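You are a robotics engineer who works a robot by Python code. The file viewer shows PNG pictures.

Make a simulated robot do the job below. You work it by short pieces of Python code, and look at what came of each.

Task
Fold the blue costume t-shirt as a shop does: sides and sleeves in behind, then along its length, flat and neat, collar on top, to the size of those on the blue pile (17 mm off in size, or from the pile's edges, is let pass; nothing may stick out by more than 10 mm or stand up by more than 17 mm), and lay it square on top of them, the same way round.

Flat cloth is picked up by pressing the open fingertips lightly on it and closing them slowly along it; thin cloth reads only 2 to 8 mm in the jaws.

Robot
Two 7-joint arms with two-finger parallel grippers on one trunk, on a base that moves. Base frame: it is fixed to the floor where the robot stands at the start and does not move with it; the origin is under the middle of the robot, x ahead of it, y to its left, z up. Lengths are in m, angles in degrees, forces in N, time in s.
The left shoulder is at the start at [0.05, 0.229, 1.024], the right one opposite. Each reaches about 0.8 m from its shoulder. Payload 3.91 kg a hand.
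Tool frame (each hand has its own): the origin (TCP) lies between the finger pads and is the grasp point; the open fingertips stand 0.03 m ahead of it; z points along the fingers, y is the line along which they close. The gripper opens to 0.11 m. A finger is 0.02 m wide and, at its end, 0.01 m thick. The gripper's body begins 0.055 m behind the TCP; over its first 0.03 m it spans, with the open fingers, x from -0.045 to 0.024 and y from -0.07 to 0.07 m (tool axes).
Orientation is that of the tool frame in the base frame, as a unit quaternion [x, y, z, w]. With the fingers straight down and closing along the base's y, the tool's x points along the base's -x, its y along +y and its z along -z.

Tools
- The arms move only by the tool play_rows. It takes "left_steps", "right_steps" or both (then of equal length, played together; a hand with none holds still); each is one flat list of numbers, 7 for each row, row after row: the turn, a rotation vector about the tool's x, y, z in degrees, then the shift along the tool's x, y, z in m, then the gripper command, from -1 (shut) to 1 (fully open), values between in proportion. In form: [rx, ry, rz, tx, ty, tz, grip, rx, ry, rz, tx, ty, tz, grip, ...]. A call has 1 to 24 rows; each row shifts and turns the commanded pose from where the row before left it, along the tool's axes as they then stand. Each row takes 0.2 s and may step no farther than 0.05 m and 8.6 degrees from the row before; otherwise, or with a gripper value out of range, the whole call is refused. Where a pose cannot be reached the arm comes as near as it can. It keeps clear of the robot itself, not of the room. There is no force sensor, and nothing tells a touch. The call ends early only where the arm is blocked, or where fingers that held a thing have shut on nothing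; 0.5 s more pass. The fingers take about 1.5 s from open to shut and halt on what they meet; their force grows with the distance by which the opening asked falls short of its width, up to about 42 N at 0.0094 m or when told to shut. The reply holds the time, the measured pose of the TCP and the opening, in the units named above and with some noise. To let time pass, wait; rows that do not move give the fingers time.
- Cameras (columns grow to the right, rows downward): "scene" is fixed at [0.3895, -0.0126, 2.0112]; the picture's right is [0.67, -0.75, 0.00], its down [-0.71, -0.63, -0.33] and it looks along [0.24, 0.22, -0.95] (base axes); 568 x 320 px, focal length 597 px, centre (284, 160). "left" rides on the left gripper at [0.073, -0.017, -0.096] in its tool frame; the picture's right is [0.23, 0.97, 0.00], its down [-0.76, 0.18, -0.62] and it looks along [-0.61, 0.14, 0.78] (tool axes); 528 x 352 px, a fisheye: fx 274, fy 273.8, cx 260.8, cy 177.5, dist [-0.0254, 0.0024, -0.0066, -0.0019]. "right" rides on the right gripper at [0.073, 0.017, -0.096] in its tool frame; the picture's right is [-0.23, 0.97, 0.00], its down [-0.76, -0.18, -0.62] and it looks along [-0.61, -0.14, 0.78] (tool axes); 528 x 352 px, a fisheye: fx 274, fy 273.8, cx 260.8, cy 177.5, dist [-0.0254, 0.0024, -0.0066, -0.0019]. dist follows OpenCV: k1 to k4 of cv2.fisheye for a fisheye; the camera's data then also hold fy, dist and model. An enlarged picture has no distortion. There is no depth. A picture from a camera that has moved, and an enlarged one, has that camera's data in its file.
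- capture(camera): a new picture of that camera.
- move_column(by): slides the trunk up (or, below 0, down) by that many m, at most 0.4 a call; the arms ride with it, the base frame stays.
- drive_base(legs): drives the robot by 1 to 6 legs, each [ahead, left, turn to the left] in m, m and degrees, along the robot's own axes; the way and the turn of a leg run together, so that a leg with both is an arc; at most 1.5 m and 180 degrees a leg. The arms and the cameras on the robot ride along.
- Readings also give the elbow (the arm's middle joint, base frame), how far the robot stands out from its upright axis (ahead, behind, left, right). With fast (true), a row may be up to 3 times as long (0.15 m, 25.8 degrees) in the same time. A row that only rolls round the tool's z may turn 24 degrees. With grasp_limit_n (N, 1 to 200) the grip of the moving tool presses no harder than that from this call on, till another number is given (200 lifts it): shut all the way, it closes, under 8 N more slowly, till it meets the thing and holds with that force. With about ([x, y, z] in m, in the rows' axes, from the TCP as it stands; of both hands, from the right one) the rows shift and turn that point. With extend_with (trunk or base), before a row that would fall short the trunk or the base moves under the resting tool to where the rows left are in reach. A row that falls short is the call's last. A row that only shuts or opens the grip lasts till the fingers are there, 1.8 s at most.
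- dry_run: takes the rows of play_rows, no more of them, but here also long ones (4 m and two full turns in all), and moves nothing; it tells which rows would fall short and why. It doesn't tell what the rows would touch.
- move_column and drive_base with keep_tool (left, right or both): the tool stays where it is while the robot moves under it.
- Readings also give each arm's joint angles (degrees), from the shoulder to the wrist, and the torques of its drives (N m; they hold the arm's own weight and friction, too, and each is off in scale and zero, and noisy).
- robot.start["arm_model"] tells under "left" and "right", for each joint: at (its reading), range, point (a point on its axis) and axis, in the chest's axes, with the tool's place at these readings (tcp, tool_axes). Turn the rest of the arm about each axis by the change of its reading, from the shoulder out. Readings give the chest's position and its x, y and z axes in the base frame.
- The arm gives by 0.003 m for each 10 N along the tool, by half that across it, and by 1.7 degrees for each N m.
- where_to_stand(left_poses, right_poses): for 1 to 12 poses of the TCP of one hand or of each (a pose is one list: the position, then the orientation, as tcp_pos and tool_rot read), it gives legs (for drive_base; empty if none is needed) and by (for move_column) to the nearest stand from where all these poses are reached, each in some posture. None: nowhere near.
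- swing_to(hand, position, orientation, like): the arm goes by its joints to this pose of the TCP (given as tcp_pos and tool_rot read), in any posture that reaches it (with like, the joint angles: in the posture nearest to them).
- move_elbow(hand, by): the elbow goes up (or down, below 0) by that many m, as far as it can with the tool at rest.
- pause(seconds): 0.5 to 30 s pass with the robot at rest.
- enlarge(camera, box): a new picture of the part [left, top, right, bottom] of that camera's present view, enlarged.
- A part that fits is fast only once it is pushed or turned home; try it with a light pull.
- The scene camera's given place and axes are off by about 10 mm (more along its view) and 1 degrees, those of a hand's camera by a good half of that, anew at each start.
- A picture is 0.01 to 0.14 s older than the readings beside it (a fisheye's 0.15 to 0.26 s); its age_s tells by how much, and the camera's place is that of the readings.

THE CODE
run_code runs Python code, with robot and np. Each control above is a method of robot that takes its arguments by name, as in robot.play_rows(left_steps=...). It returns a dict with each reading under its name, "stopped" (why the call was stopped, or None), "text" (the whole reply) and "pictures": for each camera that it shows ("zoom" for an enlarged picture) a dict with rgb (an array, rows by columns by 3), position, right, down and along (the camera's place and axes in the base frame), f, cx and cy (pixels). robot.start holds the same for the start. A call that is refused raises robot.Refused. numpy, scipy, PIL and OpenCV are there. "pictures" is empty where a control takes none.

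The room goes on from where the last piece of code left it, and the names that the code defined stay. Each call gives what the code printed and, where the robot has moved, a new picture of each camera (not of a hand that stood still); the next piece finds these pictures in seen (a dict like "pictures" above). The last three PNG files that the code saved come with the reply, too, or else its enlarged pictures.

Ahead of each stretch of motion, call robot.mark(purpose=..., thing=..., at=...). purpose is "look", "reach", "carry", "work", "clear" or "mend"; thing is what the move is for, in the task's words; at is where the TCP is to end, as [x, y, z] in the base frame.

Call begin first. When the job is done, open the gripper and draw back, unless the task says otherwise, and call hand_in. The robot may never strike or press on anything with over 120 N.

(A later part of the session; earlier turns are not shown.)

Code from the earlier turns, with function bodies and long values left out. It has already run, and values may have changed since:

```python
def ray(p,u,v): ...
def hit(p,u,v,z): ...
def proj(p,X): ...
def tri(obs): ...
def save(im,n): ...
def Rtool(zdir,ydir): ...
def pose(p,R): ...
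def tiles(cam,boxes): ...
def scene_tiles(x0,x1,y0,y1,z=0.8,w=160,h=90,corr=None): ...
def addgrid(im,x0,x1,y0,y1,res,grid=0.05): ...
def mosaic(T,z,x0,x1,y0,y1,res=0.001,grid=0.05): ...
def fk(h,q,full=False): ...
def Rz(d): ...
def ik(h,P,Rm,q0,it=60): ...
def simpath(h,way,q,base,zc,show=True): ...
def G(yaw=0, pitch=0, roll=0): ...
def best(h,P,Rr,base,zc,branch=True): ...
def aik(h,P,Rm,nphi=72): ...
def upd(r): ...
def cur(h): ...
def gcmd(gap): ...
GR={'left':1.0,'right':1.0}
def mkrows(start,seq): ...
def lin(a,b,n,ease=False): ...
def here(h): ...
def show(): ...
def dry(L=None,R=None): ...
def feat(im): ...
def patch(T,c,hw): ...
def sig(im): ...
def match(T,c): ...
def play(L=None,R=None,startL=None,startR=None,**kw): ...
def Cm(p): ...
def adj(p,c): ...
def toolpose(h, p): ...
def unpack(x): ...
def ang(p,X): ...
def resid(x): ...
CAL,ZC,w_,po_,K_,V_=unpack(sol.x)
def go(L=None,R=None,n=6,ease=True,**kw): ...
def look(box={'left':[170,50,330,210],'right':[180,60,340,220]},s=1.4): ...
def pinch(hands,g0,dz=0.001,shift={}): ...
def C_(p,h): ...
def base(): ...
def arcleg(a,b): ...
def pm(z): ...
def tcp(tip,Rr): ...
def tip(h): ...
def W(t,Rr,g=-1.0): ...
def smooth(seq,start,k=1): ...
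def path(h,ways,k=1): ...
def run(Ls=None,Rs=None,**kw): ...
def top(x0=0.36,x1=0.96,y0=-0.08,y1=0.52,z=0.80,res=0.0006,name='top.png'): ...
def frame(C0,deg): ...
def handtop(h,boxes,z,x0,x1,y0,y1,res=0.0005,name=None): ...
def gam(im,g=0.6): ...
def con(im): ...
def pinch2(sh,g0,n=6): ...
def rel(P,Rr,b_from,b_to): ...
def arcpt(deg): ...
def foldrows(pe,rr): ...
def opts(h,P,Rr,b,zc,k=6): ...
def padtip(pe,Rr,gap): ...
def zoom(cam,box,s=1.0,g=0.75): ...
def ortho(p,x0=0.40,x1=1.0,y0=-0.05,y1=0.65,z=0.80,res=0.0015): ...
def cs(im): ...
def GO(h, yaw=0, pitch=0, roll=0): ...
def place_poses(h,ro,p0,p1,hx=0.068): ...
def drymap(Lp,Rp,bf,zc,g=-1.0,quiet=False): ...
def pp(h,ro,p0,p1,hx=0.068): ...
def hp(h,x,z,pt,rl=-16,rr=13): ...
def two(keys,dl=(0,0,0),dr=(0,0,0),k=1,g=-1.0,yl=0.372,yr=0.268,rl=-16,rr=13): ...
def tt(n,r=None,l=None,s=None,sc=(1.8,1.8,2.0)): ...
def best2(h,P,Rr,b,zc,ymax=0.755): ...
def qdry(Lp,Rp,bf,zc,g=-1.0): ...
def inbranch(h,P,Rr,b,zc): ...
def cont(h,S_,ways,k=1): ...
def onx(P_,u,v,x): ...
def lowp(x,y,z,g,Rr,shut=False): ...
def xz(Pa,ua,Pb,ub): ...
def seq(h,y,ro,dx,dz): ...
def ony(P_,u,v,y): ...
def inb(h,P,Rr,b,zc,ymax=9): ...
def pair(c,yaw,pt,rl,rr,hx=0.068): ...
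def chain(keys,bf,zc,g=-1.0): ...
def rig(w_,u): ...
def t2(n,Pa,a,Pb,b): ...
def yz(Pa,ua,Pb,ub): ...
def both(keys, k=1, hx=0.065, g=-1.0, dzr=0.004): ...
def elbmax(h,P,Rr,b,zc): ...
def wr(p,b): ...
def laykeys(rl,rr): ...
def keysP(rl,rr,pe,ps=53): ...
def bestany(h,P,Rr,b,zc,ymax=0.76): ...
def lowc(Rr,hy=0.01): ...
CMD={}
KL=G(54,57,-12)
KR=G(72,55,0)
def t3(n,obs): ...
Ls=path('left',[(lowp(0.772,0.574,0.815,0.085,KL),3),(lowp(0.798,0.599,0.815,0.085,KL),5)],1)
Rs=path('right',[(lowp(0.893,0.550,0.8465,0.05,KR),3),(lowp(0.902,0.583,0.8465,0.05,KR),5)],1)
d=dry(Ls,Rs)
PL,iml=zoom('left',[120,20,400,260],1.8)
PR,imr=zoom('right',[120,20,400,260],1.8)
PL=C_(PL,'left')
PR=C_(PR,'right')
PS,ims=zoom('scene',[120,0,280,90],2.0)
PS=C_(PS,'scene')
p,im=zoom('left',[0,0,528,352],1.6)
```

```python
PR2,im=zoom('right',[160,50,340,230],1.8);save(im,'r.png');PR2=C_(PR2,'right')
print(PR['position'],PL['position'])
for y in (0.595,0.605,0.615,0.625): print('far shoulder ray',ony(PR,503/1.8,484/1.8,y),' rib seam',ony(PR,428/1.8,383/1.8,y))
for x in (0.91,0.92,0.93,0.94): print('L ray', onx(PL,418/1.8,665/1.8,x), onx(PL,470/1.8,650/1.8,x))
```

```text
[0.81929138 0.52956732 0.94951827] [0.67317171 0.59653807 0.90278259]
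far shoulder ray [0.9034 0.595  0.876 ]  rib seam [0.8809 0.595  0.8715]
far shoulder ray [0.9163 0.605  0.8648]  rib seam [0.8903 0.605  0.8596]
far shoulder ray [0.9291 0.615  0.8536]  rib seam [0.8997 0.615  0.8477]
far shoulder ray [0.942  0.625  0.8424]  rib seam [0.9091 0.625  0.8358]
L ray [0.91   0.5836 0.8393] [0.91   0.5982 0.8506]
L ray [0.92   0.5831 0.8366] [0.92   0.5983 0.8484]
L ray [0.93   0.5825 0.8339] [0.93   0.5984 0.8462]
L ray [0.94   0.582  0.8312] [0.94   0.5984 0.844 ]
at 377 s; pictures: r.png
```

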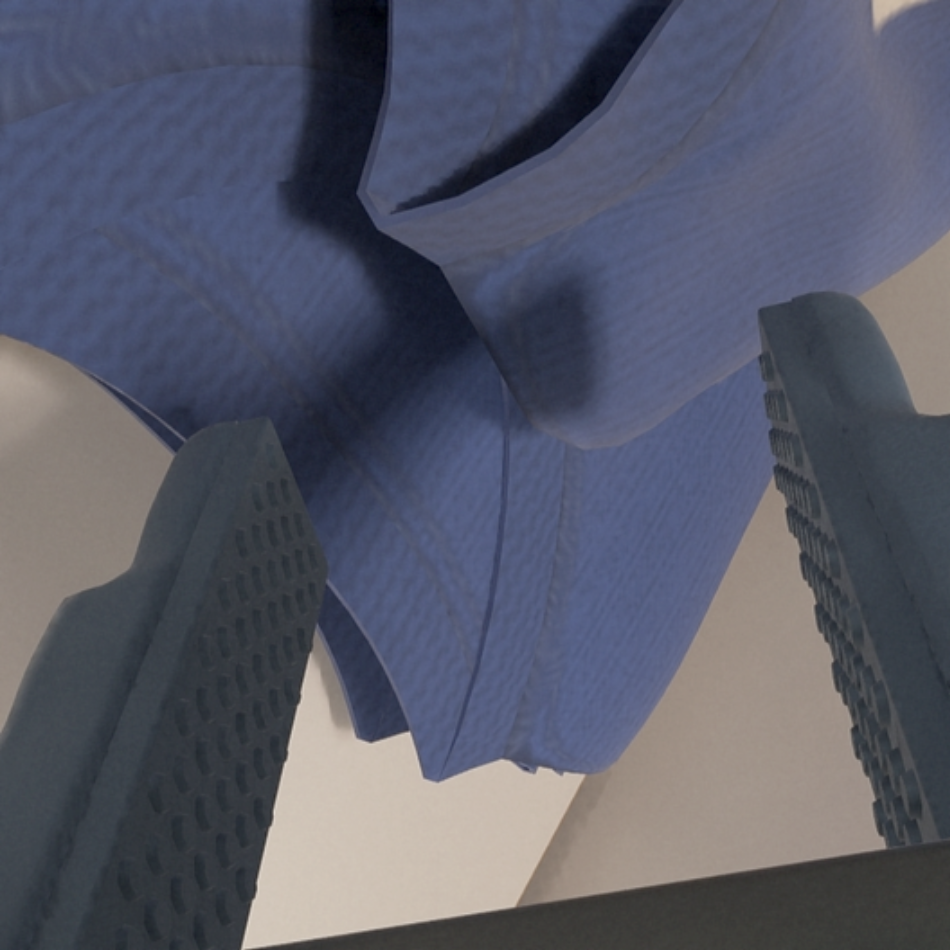

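```python
p,r=cur('right')
for sx in(-0.01,0.01):
  for sy in(-0.025,0.025):
    X=p+r.apply([sx,sy,0.03]);print(X.round(4),(proj(PR2,X)*1.8).round(),(proj(PL,X)*1.8).round())
p,r=cur('left')
for sx in(-0.01,0.01):
  for sy in(-0.0424,0.0424):
    X=p+r.apply([sx,sy,0.03]);print('L',X.round(4),(proj(PL,X)*1.8).round())
PR3,im=zoom('right',[130,40,310,220],1.8);PR3=C_(PR3,'right')
print(PR3['f'],PR2['f'],PR3['cx'],PR3['cy'])
PR3,im=zoom('right',[150,20,300,200],1.8);PR3=C_(PR3,'right');save(im,'r.png')
print(CAL)
```

```text
[0.9113 0.5794 0.8479] [340. 572.] [431. 690.]
[0.9201 0.6068 0.8888] [783. 485.] [579. 699.]
[0.8923 0.5856 0.8479] [279. 414.] [429. 670.]
[0.9011 0.613  0.8888] [762. 310.] [589. 679.]
L [0.8045 0.5927 0.8162] [235. 505.]
L [0.8316 0.6302 0.8873] [627. 583.]
L [0.7907 0.607  0.8139] [238. 414.]
L [0.8178 0.6445 0.885 ] [661. 505.]
673.3 705.7 392.3 412.6
{'scene': array([ 0.00338832, -0.00956461,  0.01689208,  0.00236355,  0.00032221,
        0.00196592]), 'left': array([ 0.00713048,  0.00323357, -0.00225067,  0.00066652, -0.00471494,
       -0.00096975]), 'right': array([ 0.00135963,  0.00564764,  0.01111478,  0.00194028,  0.0005387 ,
       -0.00360018])}
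at 377 s; pictures: r.png
```

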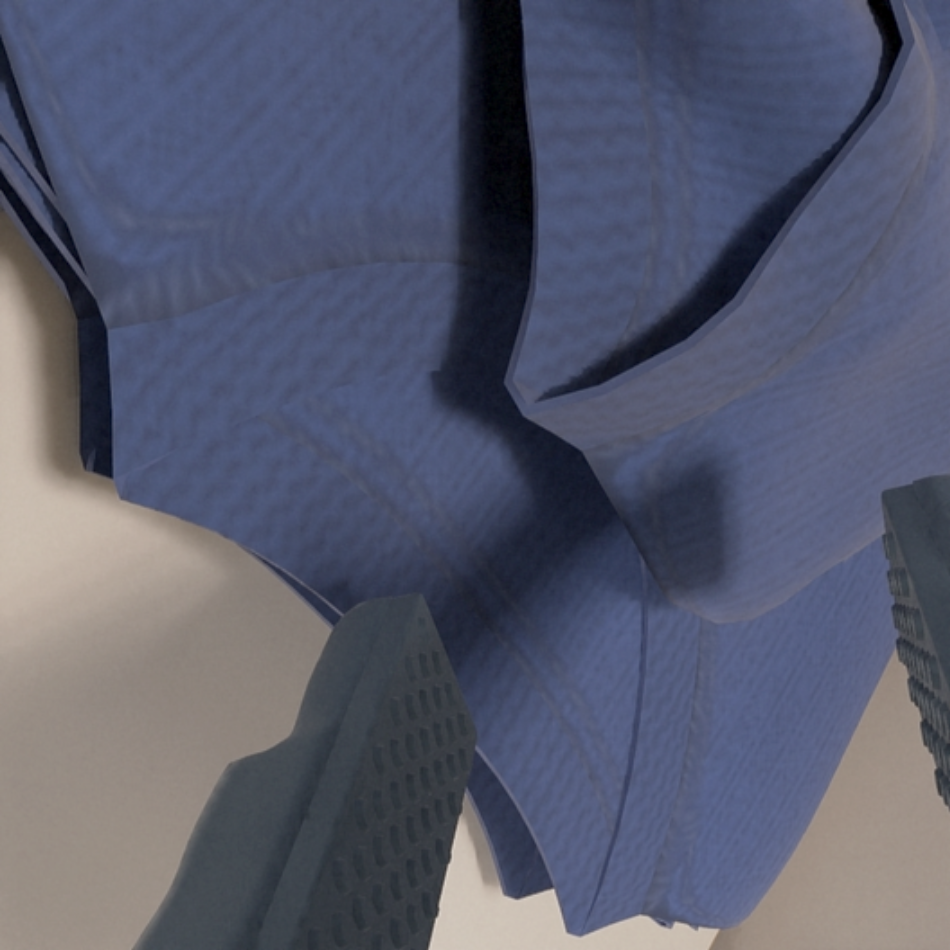

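```python
PR4,im=zoom('right',[150,-60,330,130],1.8) if False else zoom('right',[150,0,320,150],1.8);PR4=C_(PR4,'right');save(im,'r.png')
for X in [(0.817,0.616,0.833),(0.81,0.629,0.829),(0.794,0.648,0.827),(0.792,0.661,0.802)]:
    print(X,(proj(PR4,X)*1.8).round(),(proj(PL,X)*1.8).round())
```

```text
(0.817, 0.616, 0.833) [ -56. -205.] [383. 480.]
(0.81, 0.629, 0.829) [ -43. -379.] [397. 409.]
(0.794, 0.648, 0.827) [ -59. -771.] [426. 287.]
(0.792, 0.661, 0.802) [-113. -675.] [366. 171.]
at 377 s; pictures: r.png
```

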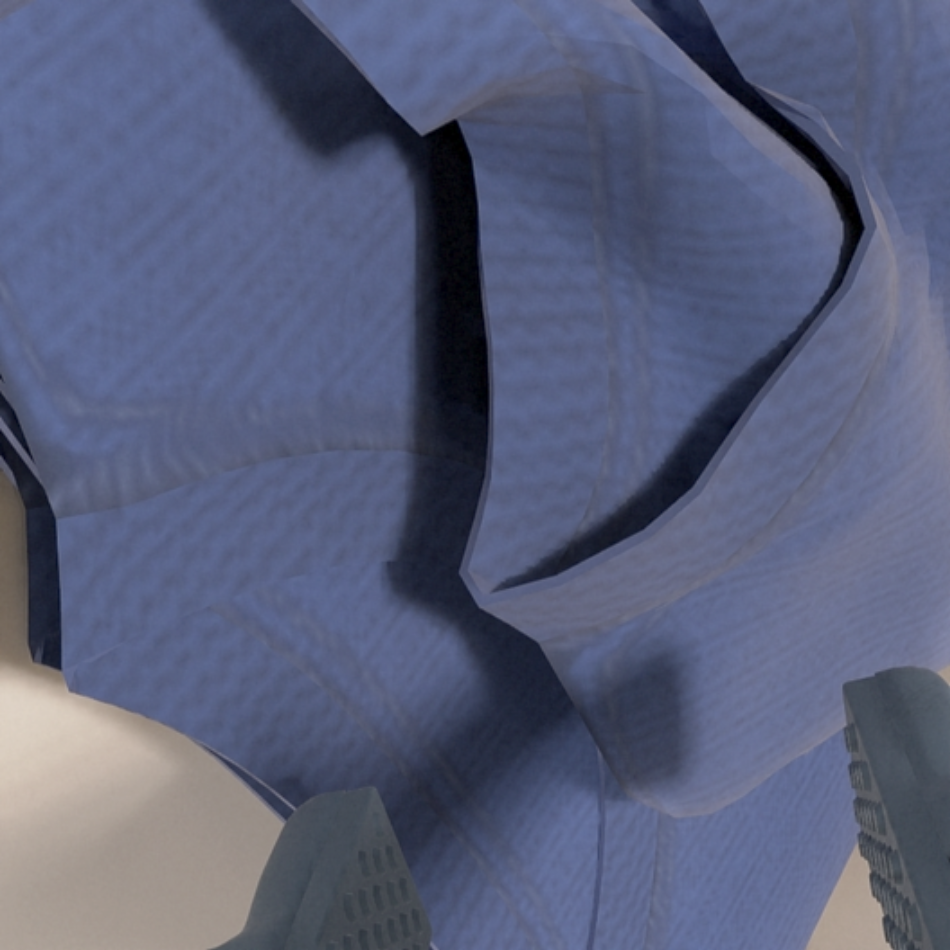

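```python
def zerr(h):
    return np.round((cur(h)[0]-CMD[h][0])*1000,1)
robot.mark(purpose='mend',thing='blue pile',at=[0.91,0.585,0.885])
KR2=G(80,52,0)
Rs=path('right',[(lowp(0.905,0.580,0.860,0.05,KR),1),(lowp(0.915,0.597,0.859,0.05,KR2),2),(lowp(0.915,0.597,0.850,0.05,KR2),2)],0)
Ls=path('left',[(lowp(0.787,0.600,0.812,0.085,KL),5)],0)
r=run(Ls,Rs);print(zerr('right'),zerr('left'));show()
PR,imr=zoom('right',[150,20,330,200],1.8);PR=C_(PR,'right');save(imr,'r.png')
```

```text
left at [0.7807 0.6035 0.8636] err mm [-0.4  1.  -0. ] deg [-0.1 -0.1 -0. ] gap 0.0847 tq [15.92, 1.24, 6.07, -1.24, -0.37, -0.55, -0.08]
right at [0.9129 0.5895 0.8887] err mm [-0.7  0.6  0.5] deg [ 0.  -0.3  0. ] gap 0.0498 tq [9.31, 1.74, 3.81, 0.97, 0.51, -0.44, -0.26]
[-0.7  0.6  0.5] [-0.4  1.  -0. ]
left [0.7807, 0.6035, 0.8636] [0.317, 0.816, 0.422, 0.235] gap 0.0847 q [97.9, -4.4, -122.0, 88.8, 42.8, -81.2, 40.5] tq [15.92, 1.24, 6.07, -1.24, -0.37, -0.55, -0.08] elb [0.5149, 0.715, 1.1209]
right [0.9129, 0.5895, 0.8887] [0.077, 0.895, 0.437, 0.04] gap 0.0498 q [71.6, 33.5, -73.9, 71.4, -86.0, 41.5, -116.3] tq [9.31, 1.74, 3.81, 0.97, 0.51, -0.44, -0.26] elb [0.7331, 0.1841, 1.0092]
base [0.2852, 0.3839, 27.2] chest [0.2842, 0.3844, 1.089] out [0.69, 0.3, 0.3, 0.45] t 378.2
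at 378 s; pictures: scene, right, left, r.png
```

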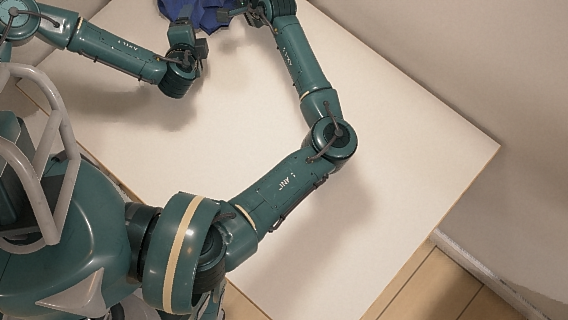

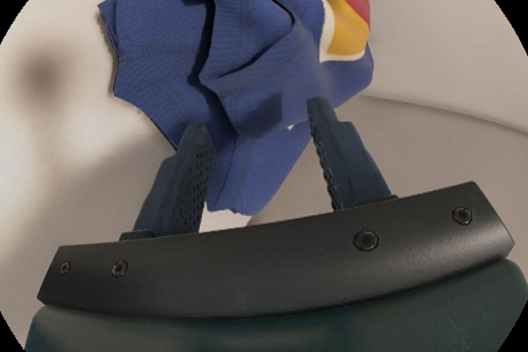

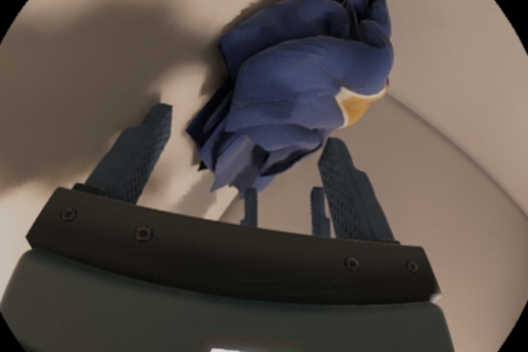

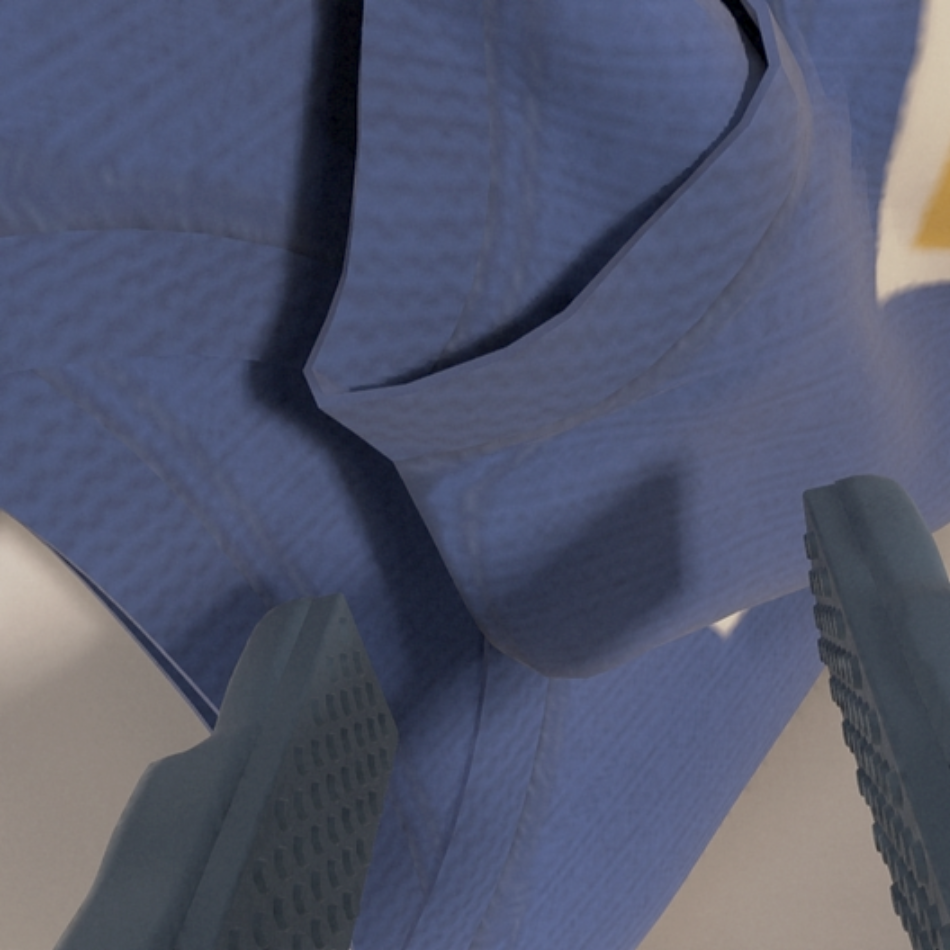

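```python
t3('far shoulder',[(PR2,(585,447),1.8),(PR,(565,678),1.8)])
t3('rib seam',[(PR2,(441,265),1.8),(PR,(396,462),1.8)])
t3('collar tip',[(PR2,(380,228),1.8),(PR,(318,405),1.8)])
Rs=path('right',[(lowp(0.915,0.597,0.845,0.05,KR2),2)],0)
r=run(None,Rs);print(zerr('right'))
```

```text
far shoulder [0.9536 0.635  0.8327] [array([ 0.6, -1.2]), array([-0.8,  1.2])]
rib seam [0.8996 0.6157 0.8461] [array([-0.2,  0.4]), array([ 0.1, -0.3])]
collar tip [0.8865 0.6067 0.8512] [array([-0.2,  0.4]), array([ 0.2, -0.3])]
right at [0.9128 0.5885 0.8857] err mm [-0.8 -0.4  2.5] deg [ 0.  -0.3  0. ] gap 0.0498 tq [8.24, 1.23, 2.8, 0.45, 0.1, -0.26, -0.21]
[-0.8 -0.4  2.5]
at 379 s; pictures: scene, right
```

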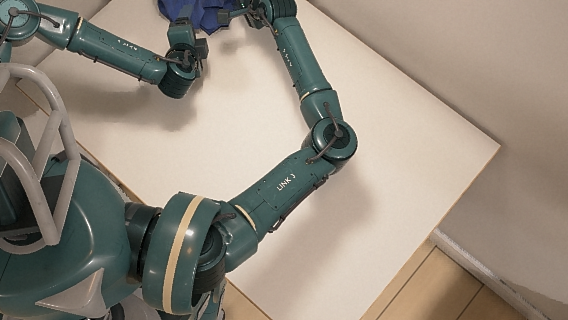

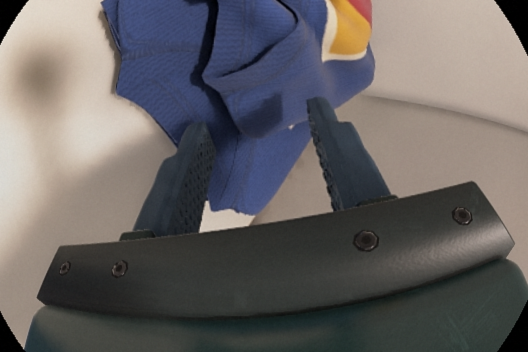

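```python
robot.mark(purpose='mend',thing='blue pile',at=[0.90,0.553,0.885])
Rs=path('right',[(lowp(0.902,0.561,0.845,0.05,KR2),6)],1)
r=run(None,Rs);print(zerr('right'))
PR,imr=zoom('right',[60,0,380,250],1.8);PR=C_(PR,'right');save(imr,'r.png')
PL,iml=zoom('left',[120,0,400,240],1.8); save(iml,'l.png');PL=C_(PL,'left')
```

```text
right at [0.9007 0.5533 0.8852] err mm [0.1 0.4 2. ] deg [ 0.4 -0.3 -0.1] gap 0.0494 tq [6.81, 2.93, 2.84, 1.39, 0.24, 0.05, -0.26]
[0.1 0.4 2. ]
at 381 s; pictures: scene, right, r.png, l.png
```

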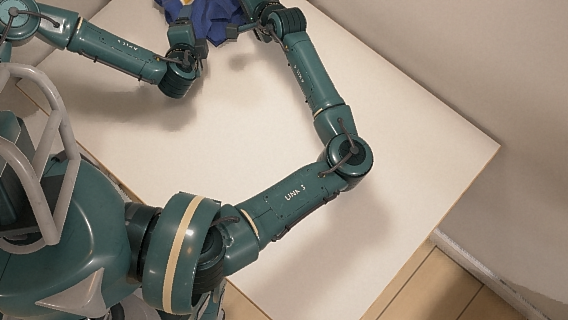

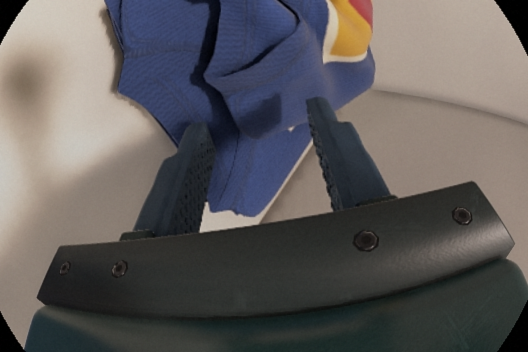

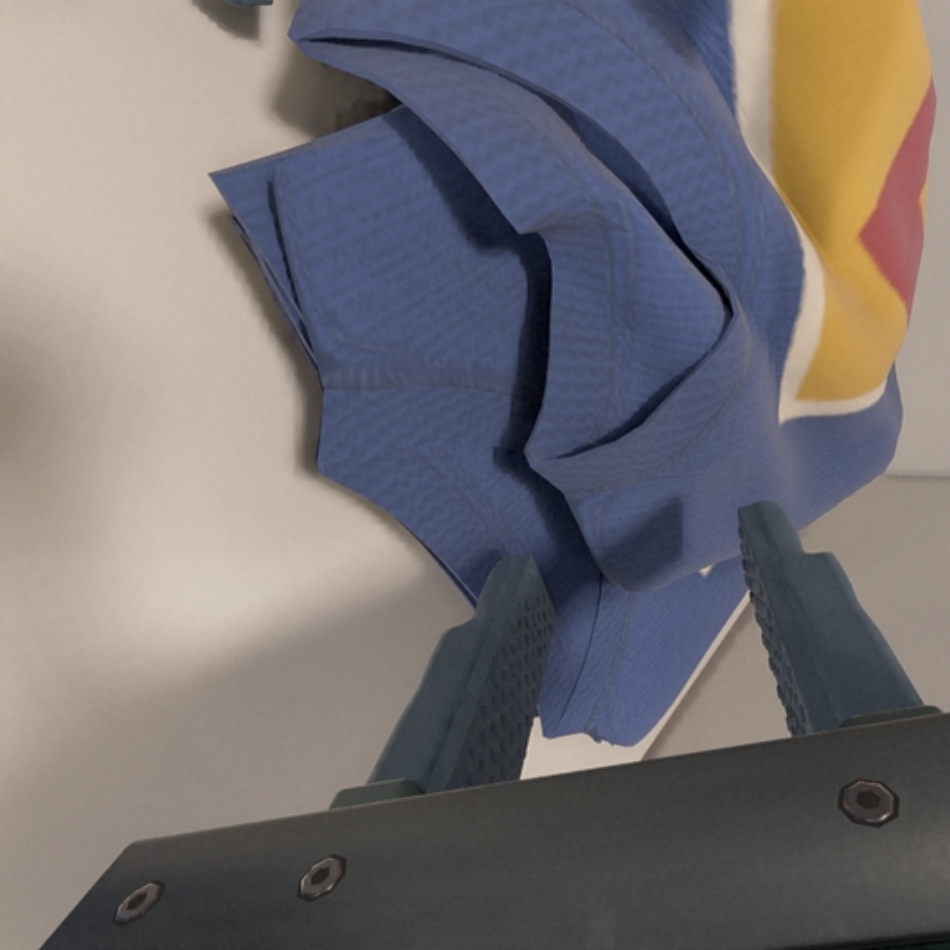

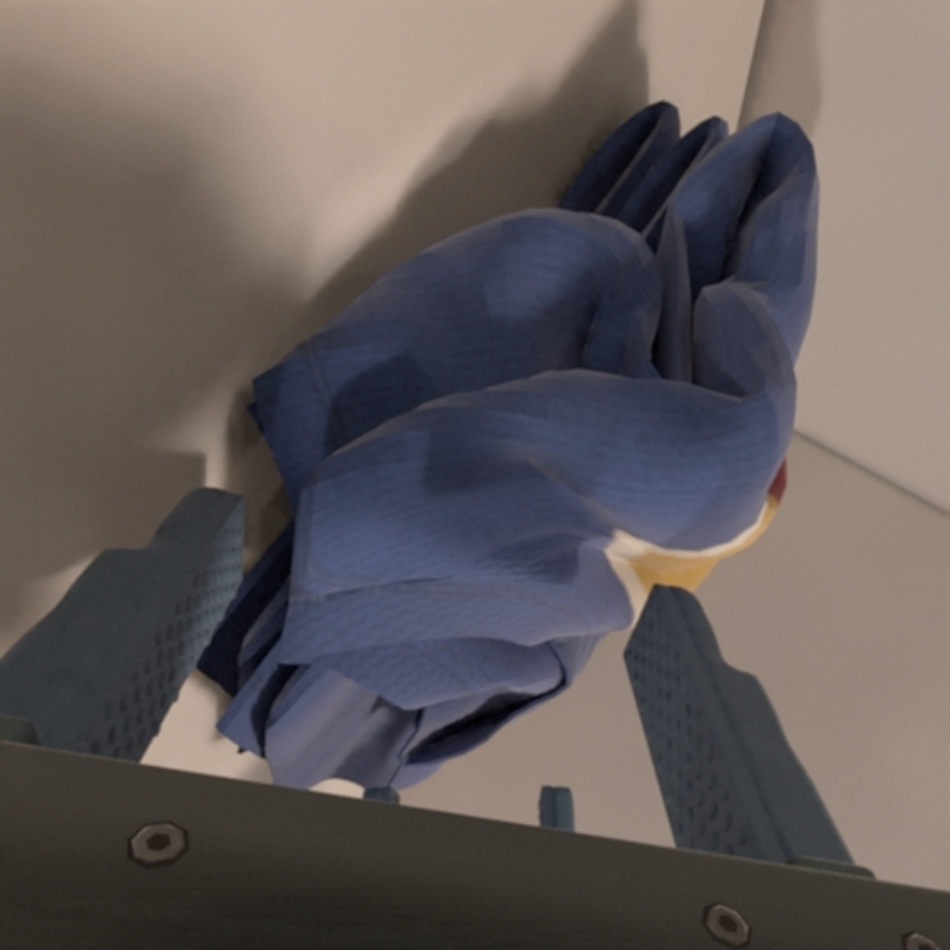

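```python
for n,uv,z in [('near tip',(318,472),0.825),('far tip',(542,736),0.825),('hem corner',(208,173),0.823)]:
    print(n,hit(PR,uv[0]/1.8,uv[1]/1.8,z).round(4))
tt('near collar tip',r=(289,35),l=(279,660))
tt('kink',r=(522,234),l=(402,709))
tt('far collar tip',r=(530,457),l=(408,760))
for z in (0.82,0.825,0.83): print(hit(PL,303/1.8,490/1.8,z).round(4),hit(PL,290/1.8,602/1.8,z).round(4))
print(hit(PL,254/1.8,379/1.8,0.802))
```

```text
near tip [0.8574 0.5415 0.825 ]
far tip [0.9571 0.5431 0.825 ]
hem corner [0.8138 0.56   0.823 ]
near collar tip [0.8028 0.5844 0.8261] [array([-2.5, -0.1]), array([ 1.7, -0.6])]
kink [0.8378 0.593  0.8475] [array([-11. ,   1.5]), array([ 8.2, -1.2])]
far collar tip [0.8752 0.5768 0.8446] [array([-0.2,  0. ]), array([ 0.1, -0.1])]
[0.7795 0.6149 0.82  ] [0.8012 0.5956 0.82  ]
[0.7721 0.6138 0.825 ] [0.7925 0.5958 0.825 ]
[0.7648 0.6127 0.83  ] [0.7838 0.5959 0.83  ]
[0.77203406 0.62596725 0.802     ]
at 381 s; pictures: none, as the robot has not moved
```

```python
robot.mark(purpose='reach',thing='blue costume t-shirt',at=[0.905,0.575,0.888])
Rs=path('right',[(lowp(0.902,0.561,0.849,0.05,KR2),1),(lowp(0.907,0.582,0.8488,0.05,KR2),3)],0)
Ls=path('left',[(lowp(0.793,0.608,0.8125,0.085,KL),4)],0)
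r=run(Ls,Rs);print(zerr('right'),zerr('left'))
PR0=PR
PR,imr=zoom('right',[150,40,330,200],1.8);PR=C_(PR,'right');save(imr,'r.png')
PL,iml=zoom('left',[140,20,340,220],1.8); save(iml,'l.png');PL=C_(PL,'left')
```

```text
left at [0.7866 0.612  0.8639] err mm [-0.5  1.5 -0.2] deg [-0.1 -0.1 -0. ] gap 0.0847 tq [17.26, 1.19, 6.03, -0.93, -0.42, -0.57, 0.0]
right at [0.9057 0.5736 0.8872] err mm [ 0.1 -0.3  0.2] deg [-0.2 -0.1 -0. ] gap 0.0498 tq [9.24, 1.22, 3.69, 0.72, 0.27, -0.6, -0.15]
[ 0.1 -0.3  0.2] [-0.5  1.5 -0.2]
at 382 s; pictures: scene, right, left, r.png, l.png
```

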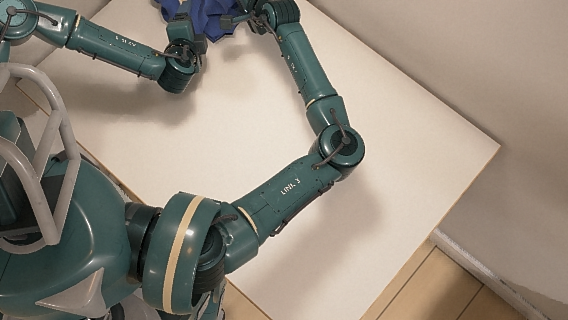

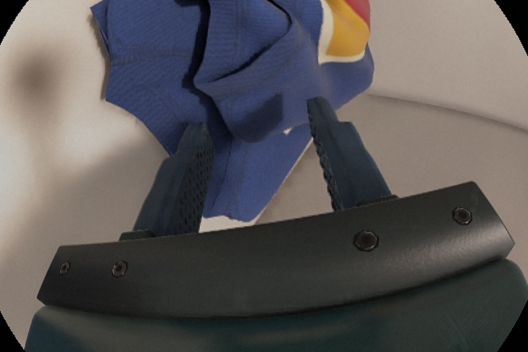

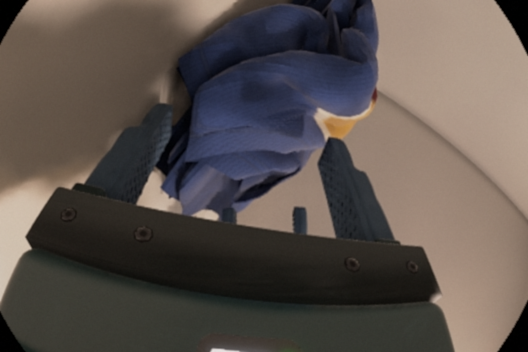

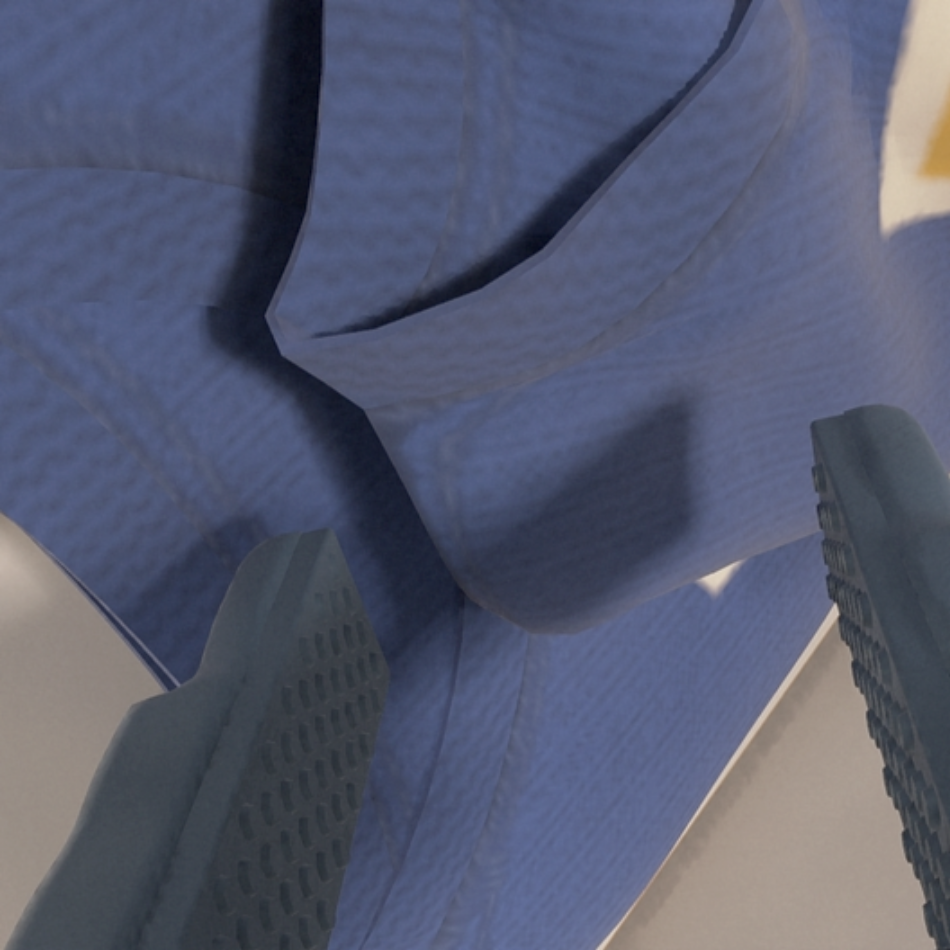

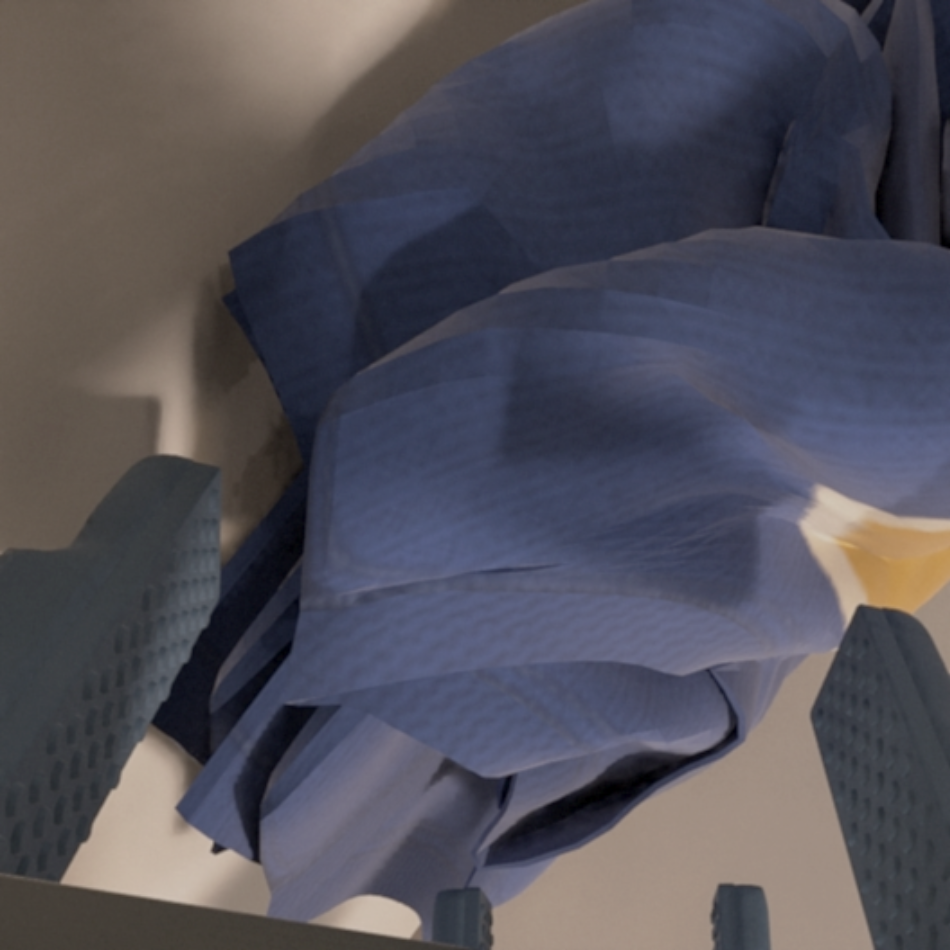

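```python
PR5,imr=zoom('right',[60,0,380,250],1.8);PR5=C_(PR5,'right');save(imr,'r.png')
for n,X in [('near tip',(0.8574,0.5415,0.825)),('far tip',(0.9571,0.5431,0.825)),('hem corner',(0.8138,0.56,0.823))]:
    print(n,(proj(PR5,X)*1.8).round())
```

```text
near tip [209. 509.]
far tip [491. 774.]
hem corner [ 57. 183.]
at 382 s; pictures: r.png
```

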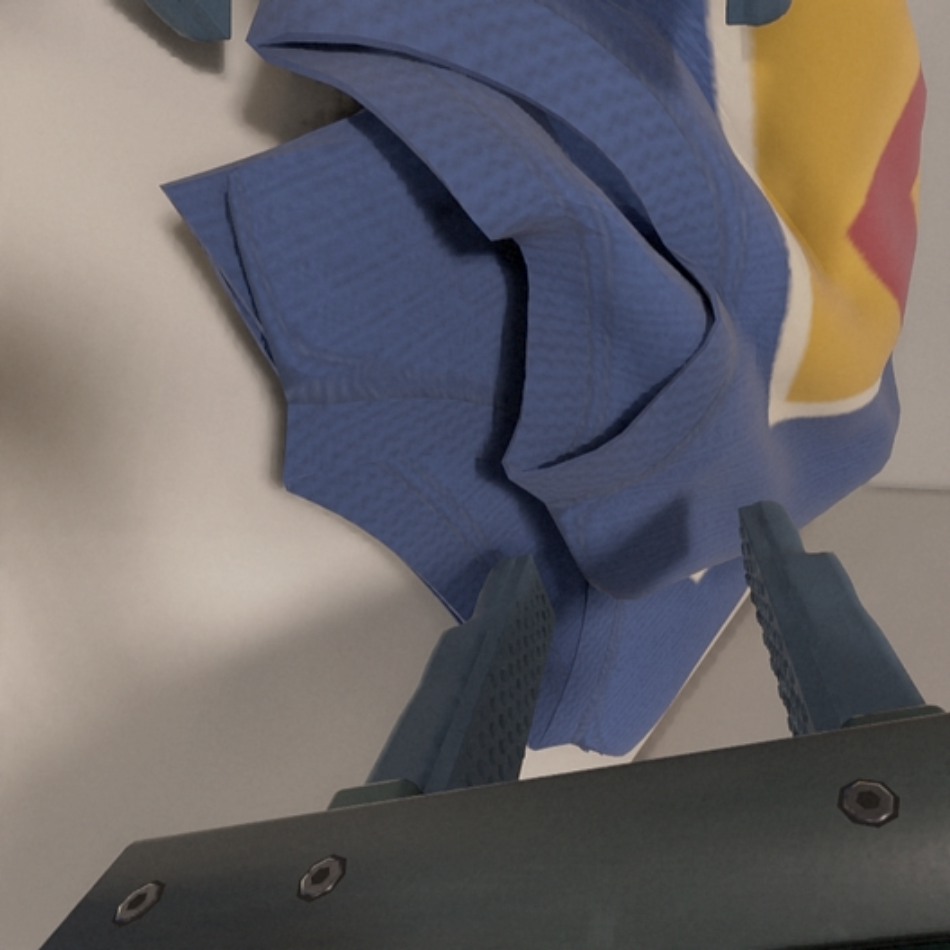

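```python
for n,uv,z in [('near tip',(285,488),0.825),('far tip',(535,750),0.825),('hem corner',(160,186),0.823)]:
    print(n,hit(PR5,uv[0]/1.8,uv[1]/1.8,z).round(4))
tt('near collar tip',r=None,l=None,s=None) if False else None
t3('far collar tip',[(PR,(282,352),1.8),(PL,(487,862),1.8)])
t3('near collar tip',[(PR5,(247,42),1.8),(PL,(270,703),1.8)])
for y in (0.585,0.59,0.595,0.6,0.605,0.61): print(ony(PR,367/1.8,410/1.8,y),ony(PR,465/1.8,590/1.8,y),ony(PR,545/1.8,632/1.8,y))
```

```text
near tip [0.8616 0.5546 0.825 ]
far tip [0.9653 0.5587 0.825 ]
hem corner [0.8176 0.5725 0.823 ]
far collar tip [0.8809 0.5896 0.8449] [array([-2.4,  0.7]), array([ 1.2, -0.4])]
near collar tip [0.8061 0.596  0.826 ] [array([-8.1, -0.3]), array([ 8. , -3.1])]
[0.8831 0.585  0.8615] [0.9049 0.585  0.8622] [0.9087 0.585  0.8716]
[0.8872 0.59   0.8539] [0.9108 0.59   0.8546] [0.9148 0.59   0.8649]
[0.8912 0.595  0.8464] [0.9166 0.595  0.8471] [0.9209 0.595  0.8581]
[0.8952 0.6    0.8388] [0.9224 0.6    0.8396] [0.927  0.6    0.8514]
[0.8993 0.605  0.8312] [0.9282 0.605  0.832 ] [0.9331 0.605  0.8446]
[0.9033 0.61   0.8236] [0.934  0.61   0.8245] [0.9393 0.61   0.8379]
at 382 s; pictures: none, as the robot has not moved
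```

```python
Rs=path('right',[(lowp(0.907,0.582,0.8535,0.05,KR2),1),(lowp(0.912,0.582,0.853,0.05,KR2),1),(lowp(0.921,0.588,0.8518,0.05,KR2),1),(lowp(0.923,0.603,0.8518,0.05,KR2),3)],0)
Ls=path('left',[(lowp(0.797,0.620,0.8125,0.085,KL),6)],0)
r=run(Ls,Rs);print(zerr('right'),zerr('left'))
PR0=PR
PR,imr=zoom('right',[150,40,330,200],1.8);PR=C_(PR,'right');save(imr,'r.png')
PL,iml=zoom('left',[140,20,340,220],1.8); save(iml,'l.png');PL=C_(PL,'left')
```

```text
left at [0.791  0.6233 0.8642] err mm [-0.1  0.8  0.1] deg [-0.4 -0.2  0. ] gap 0.0847 tq [16.65, 1.29, 6.07, -1.07, -0.41, -0.62, -0.03]
right at [0.9211 0.5949 0.8896] err mm [-0.5  0.  -0.4] deg [ 0.  -0.1 -0. ] gap 0.0498 tq [10.34, 1.51, 3.69, 1.43, 0.41, -0.65, -0.18]
[-0.5  0.  -0.4] [-0.1  0.8  0.1]
at 384 s; pictures: scene, right, left, r.png, l.png
```

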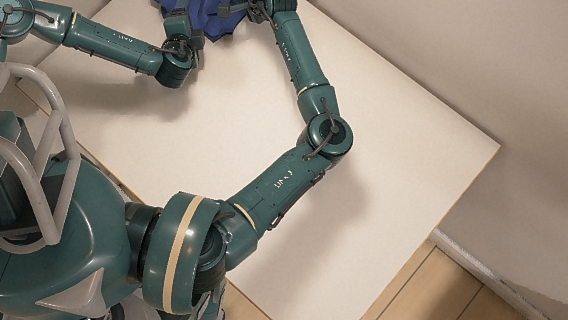

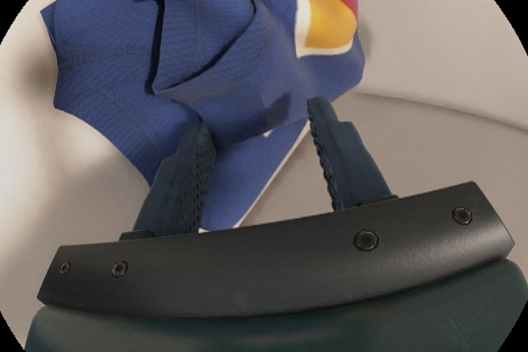

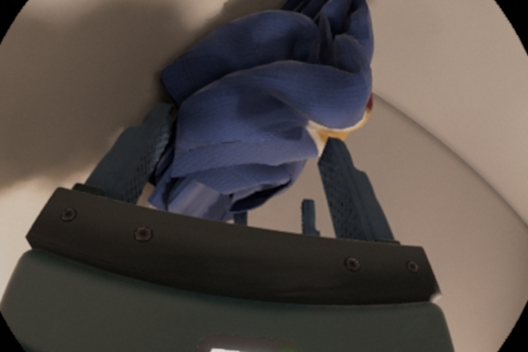

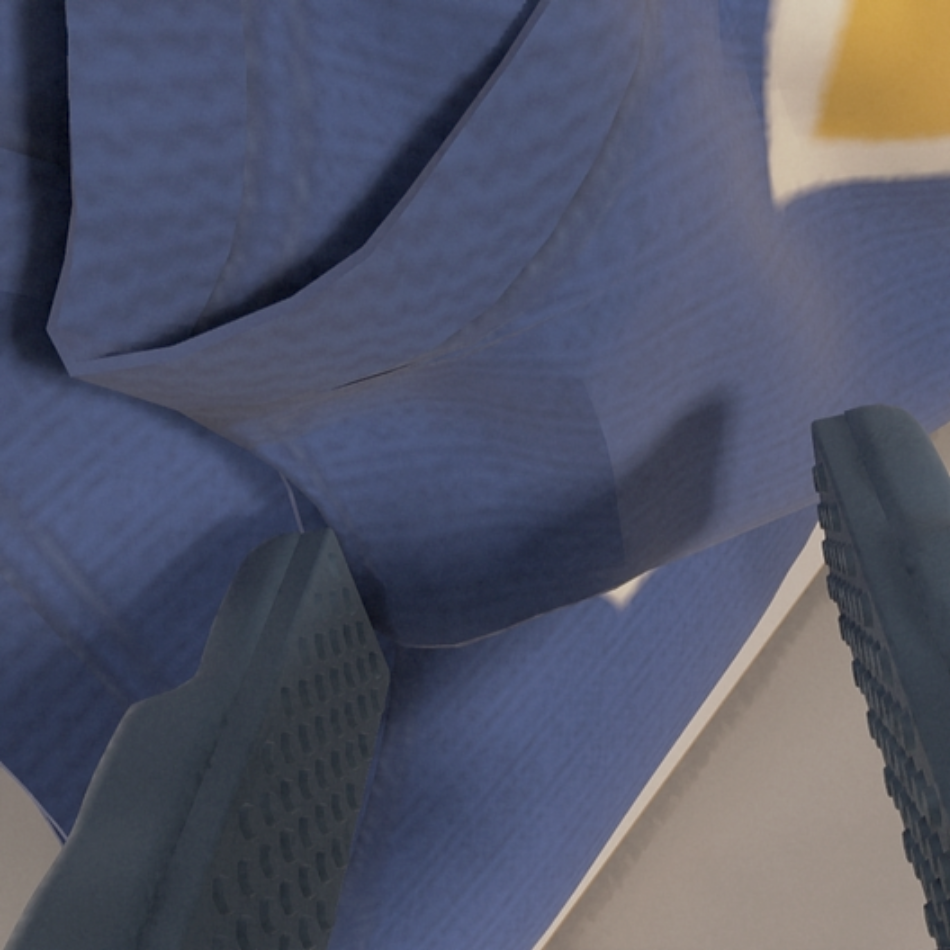

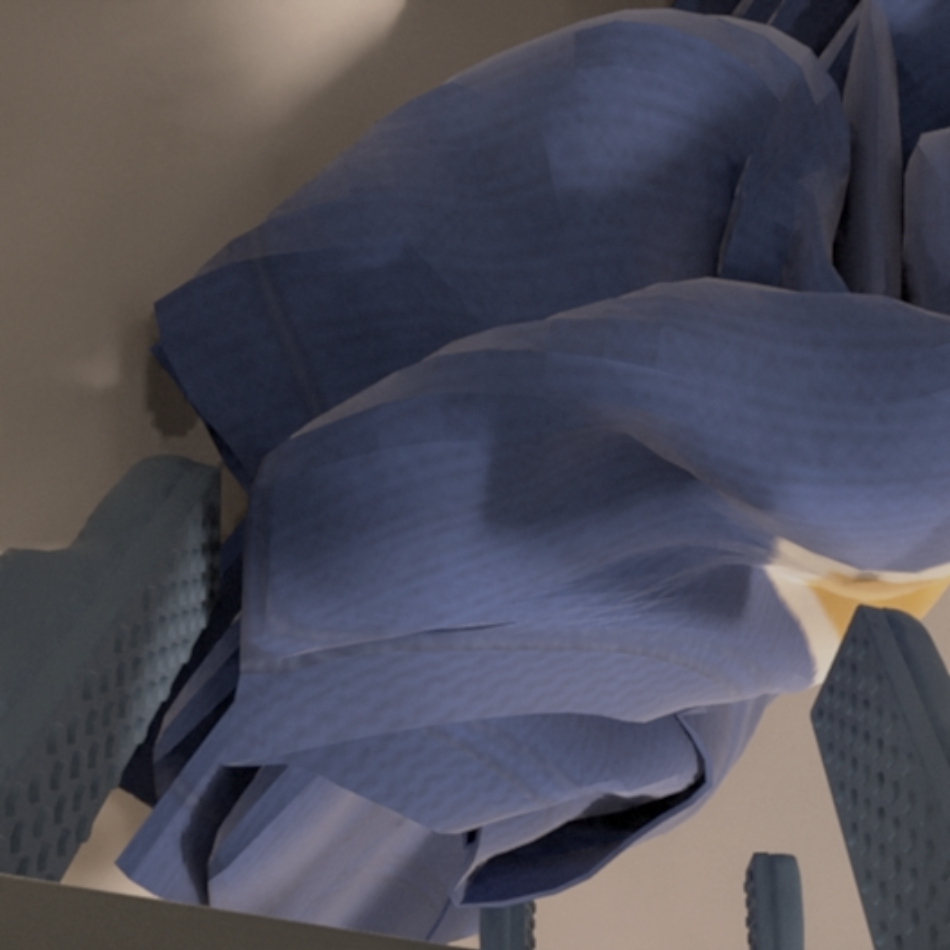

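```python
p,im=zoom('right',[0,0,528,352],1.6);save(im,'r0.png');PRw=C_(p,'right')
PR5,imr=zoom('right',[60,0,260,100],1.8);PR5=C_(PR5,'right');save(imr,'r.png')
PS,ims=zoom('scene',[150,0,280,70],2.0);PS=C_(PS,'scene');save(ims,'s.png')
```

```text
at 384 s; pictures: r0.png, r.png, s.png
```

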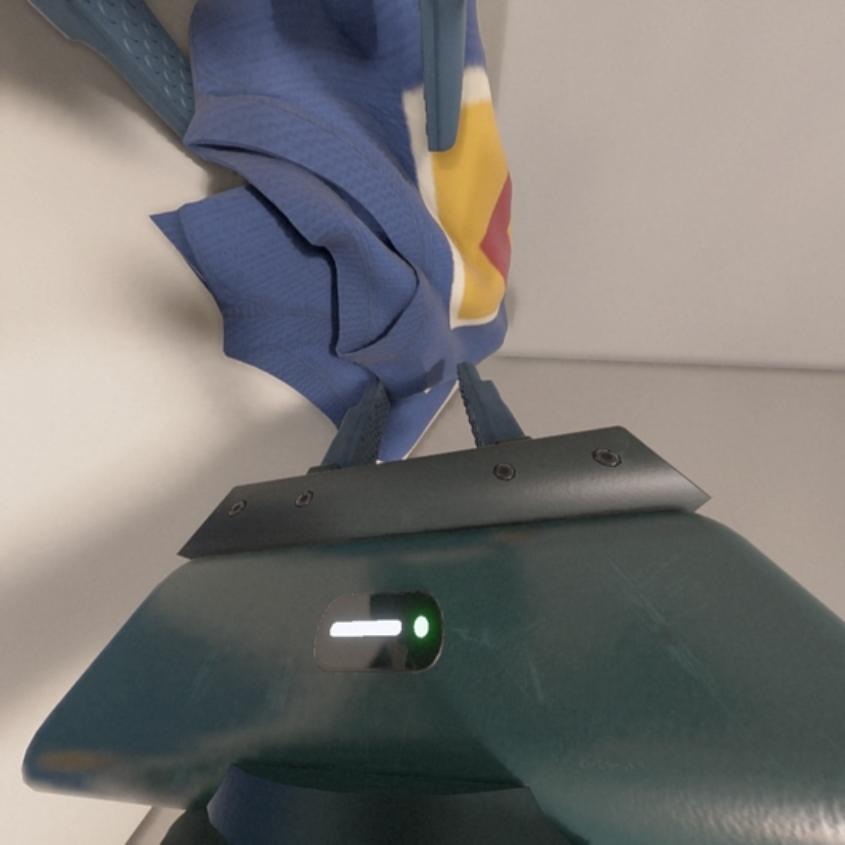

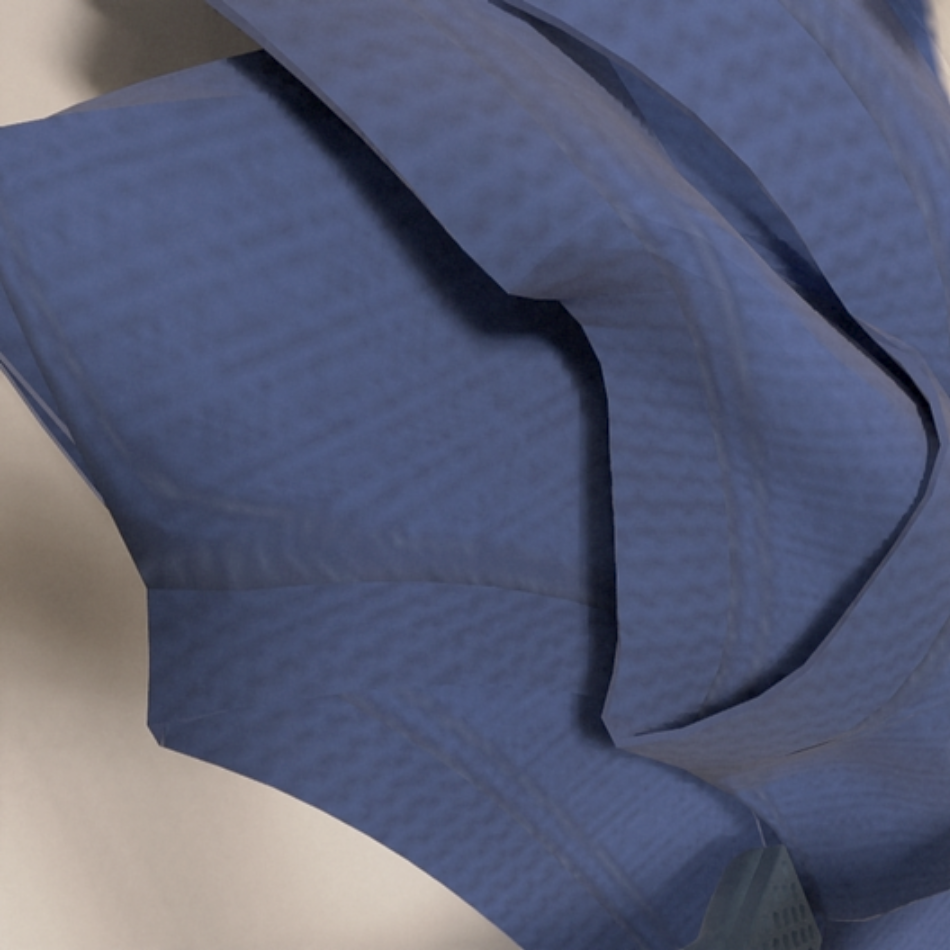

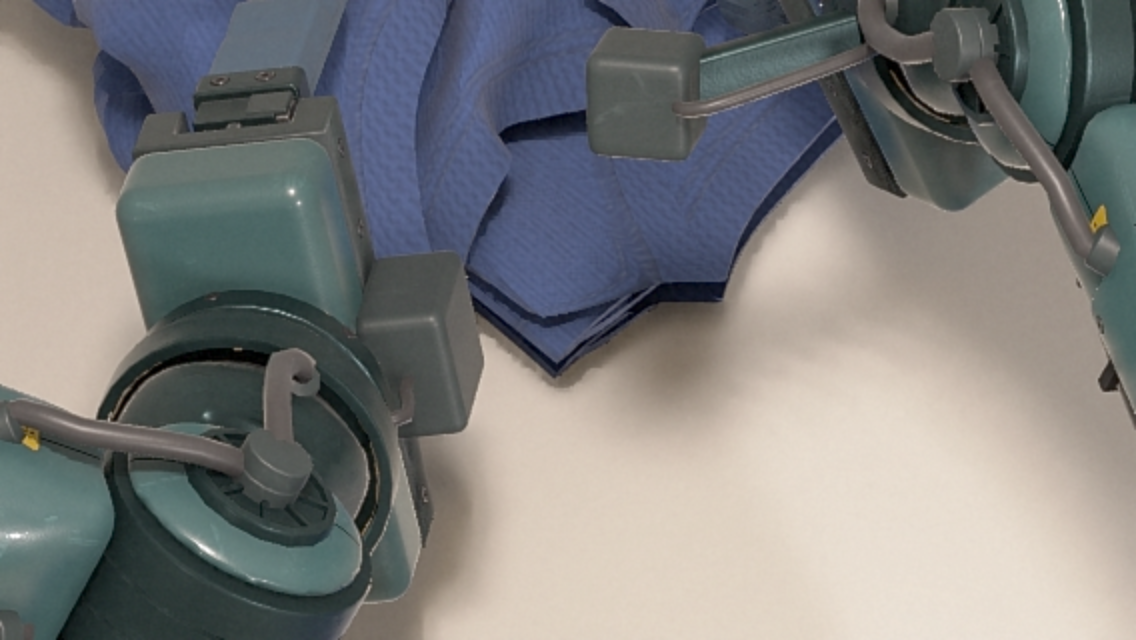

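```python
robot.mark(purpose='reach',thing='blue costume t-shirt',at=[0.79,0.62,0.87])
Ls=path('left',[(lowp(0.800,0.624,0.817,0.085,KL),1),(lowp(0.803,0.629,0.828,0.075,KL),2),(lowp(0.804,0.631,0.845,0.055,KL),3)],0)
Rs=path('right',[(lowp(0.918,0.582,0.856,0.05,KR2),4),(lowp(0.918,0.582,0.856,0.05,KR2),2)],0)
r=run(Ls,Rs);print(zerr('right'),zerr('left'))
PR,imr=zoom('right',[0,0,528,352],1.6);PR=C_(PR,'right');save(imr,'r.png')
PL,iml=zoom('left',[140,20,340,220],1.8); save(iml,'l.png');PL=C_(PL,'left')
```

```text
left at [0.7929 0.6277 0.884 ] err mm [-0.4  0.8 -0. ] deg [-0.3 -0.  -0. ] gap 0.0547 tq [17.43, 1.65, 6.15, -1.2, -0.44, -0.59, 0.01]
right at [0.9159 0.5735 0.8935] err mm [-0.7 -0.4 -0.7] deg [ 0.  -0.1 -0. ] gap 0.0498 tq [10.06, 1.81, 3.93, 1.53, 0.47, -0.6, -0.19]
[-0.7 -0.4 -0.7] [-0.4  0.8 -0. ]
at 386 s; pictures: scene, right, left, r.png, l.png
```

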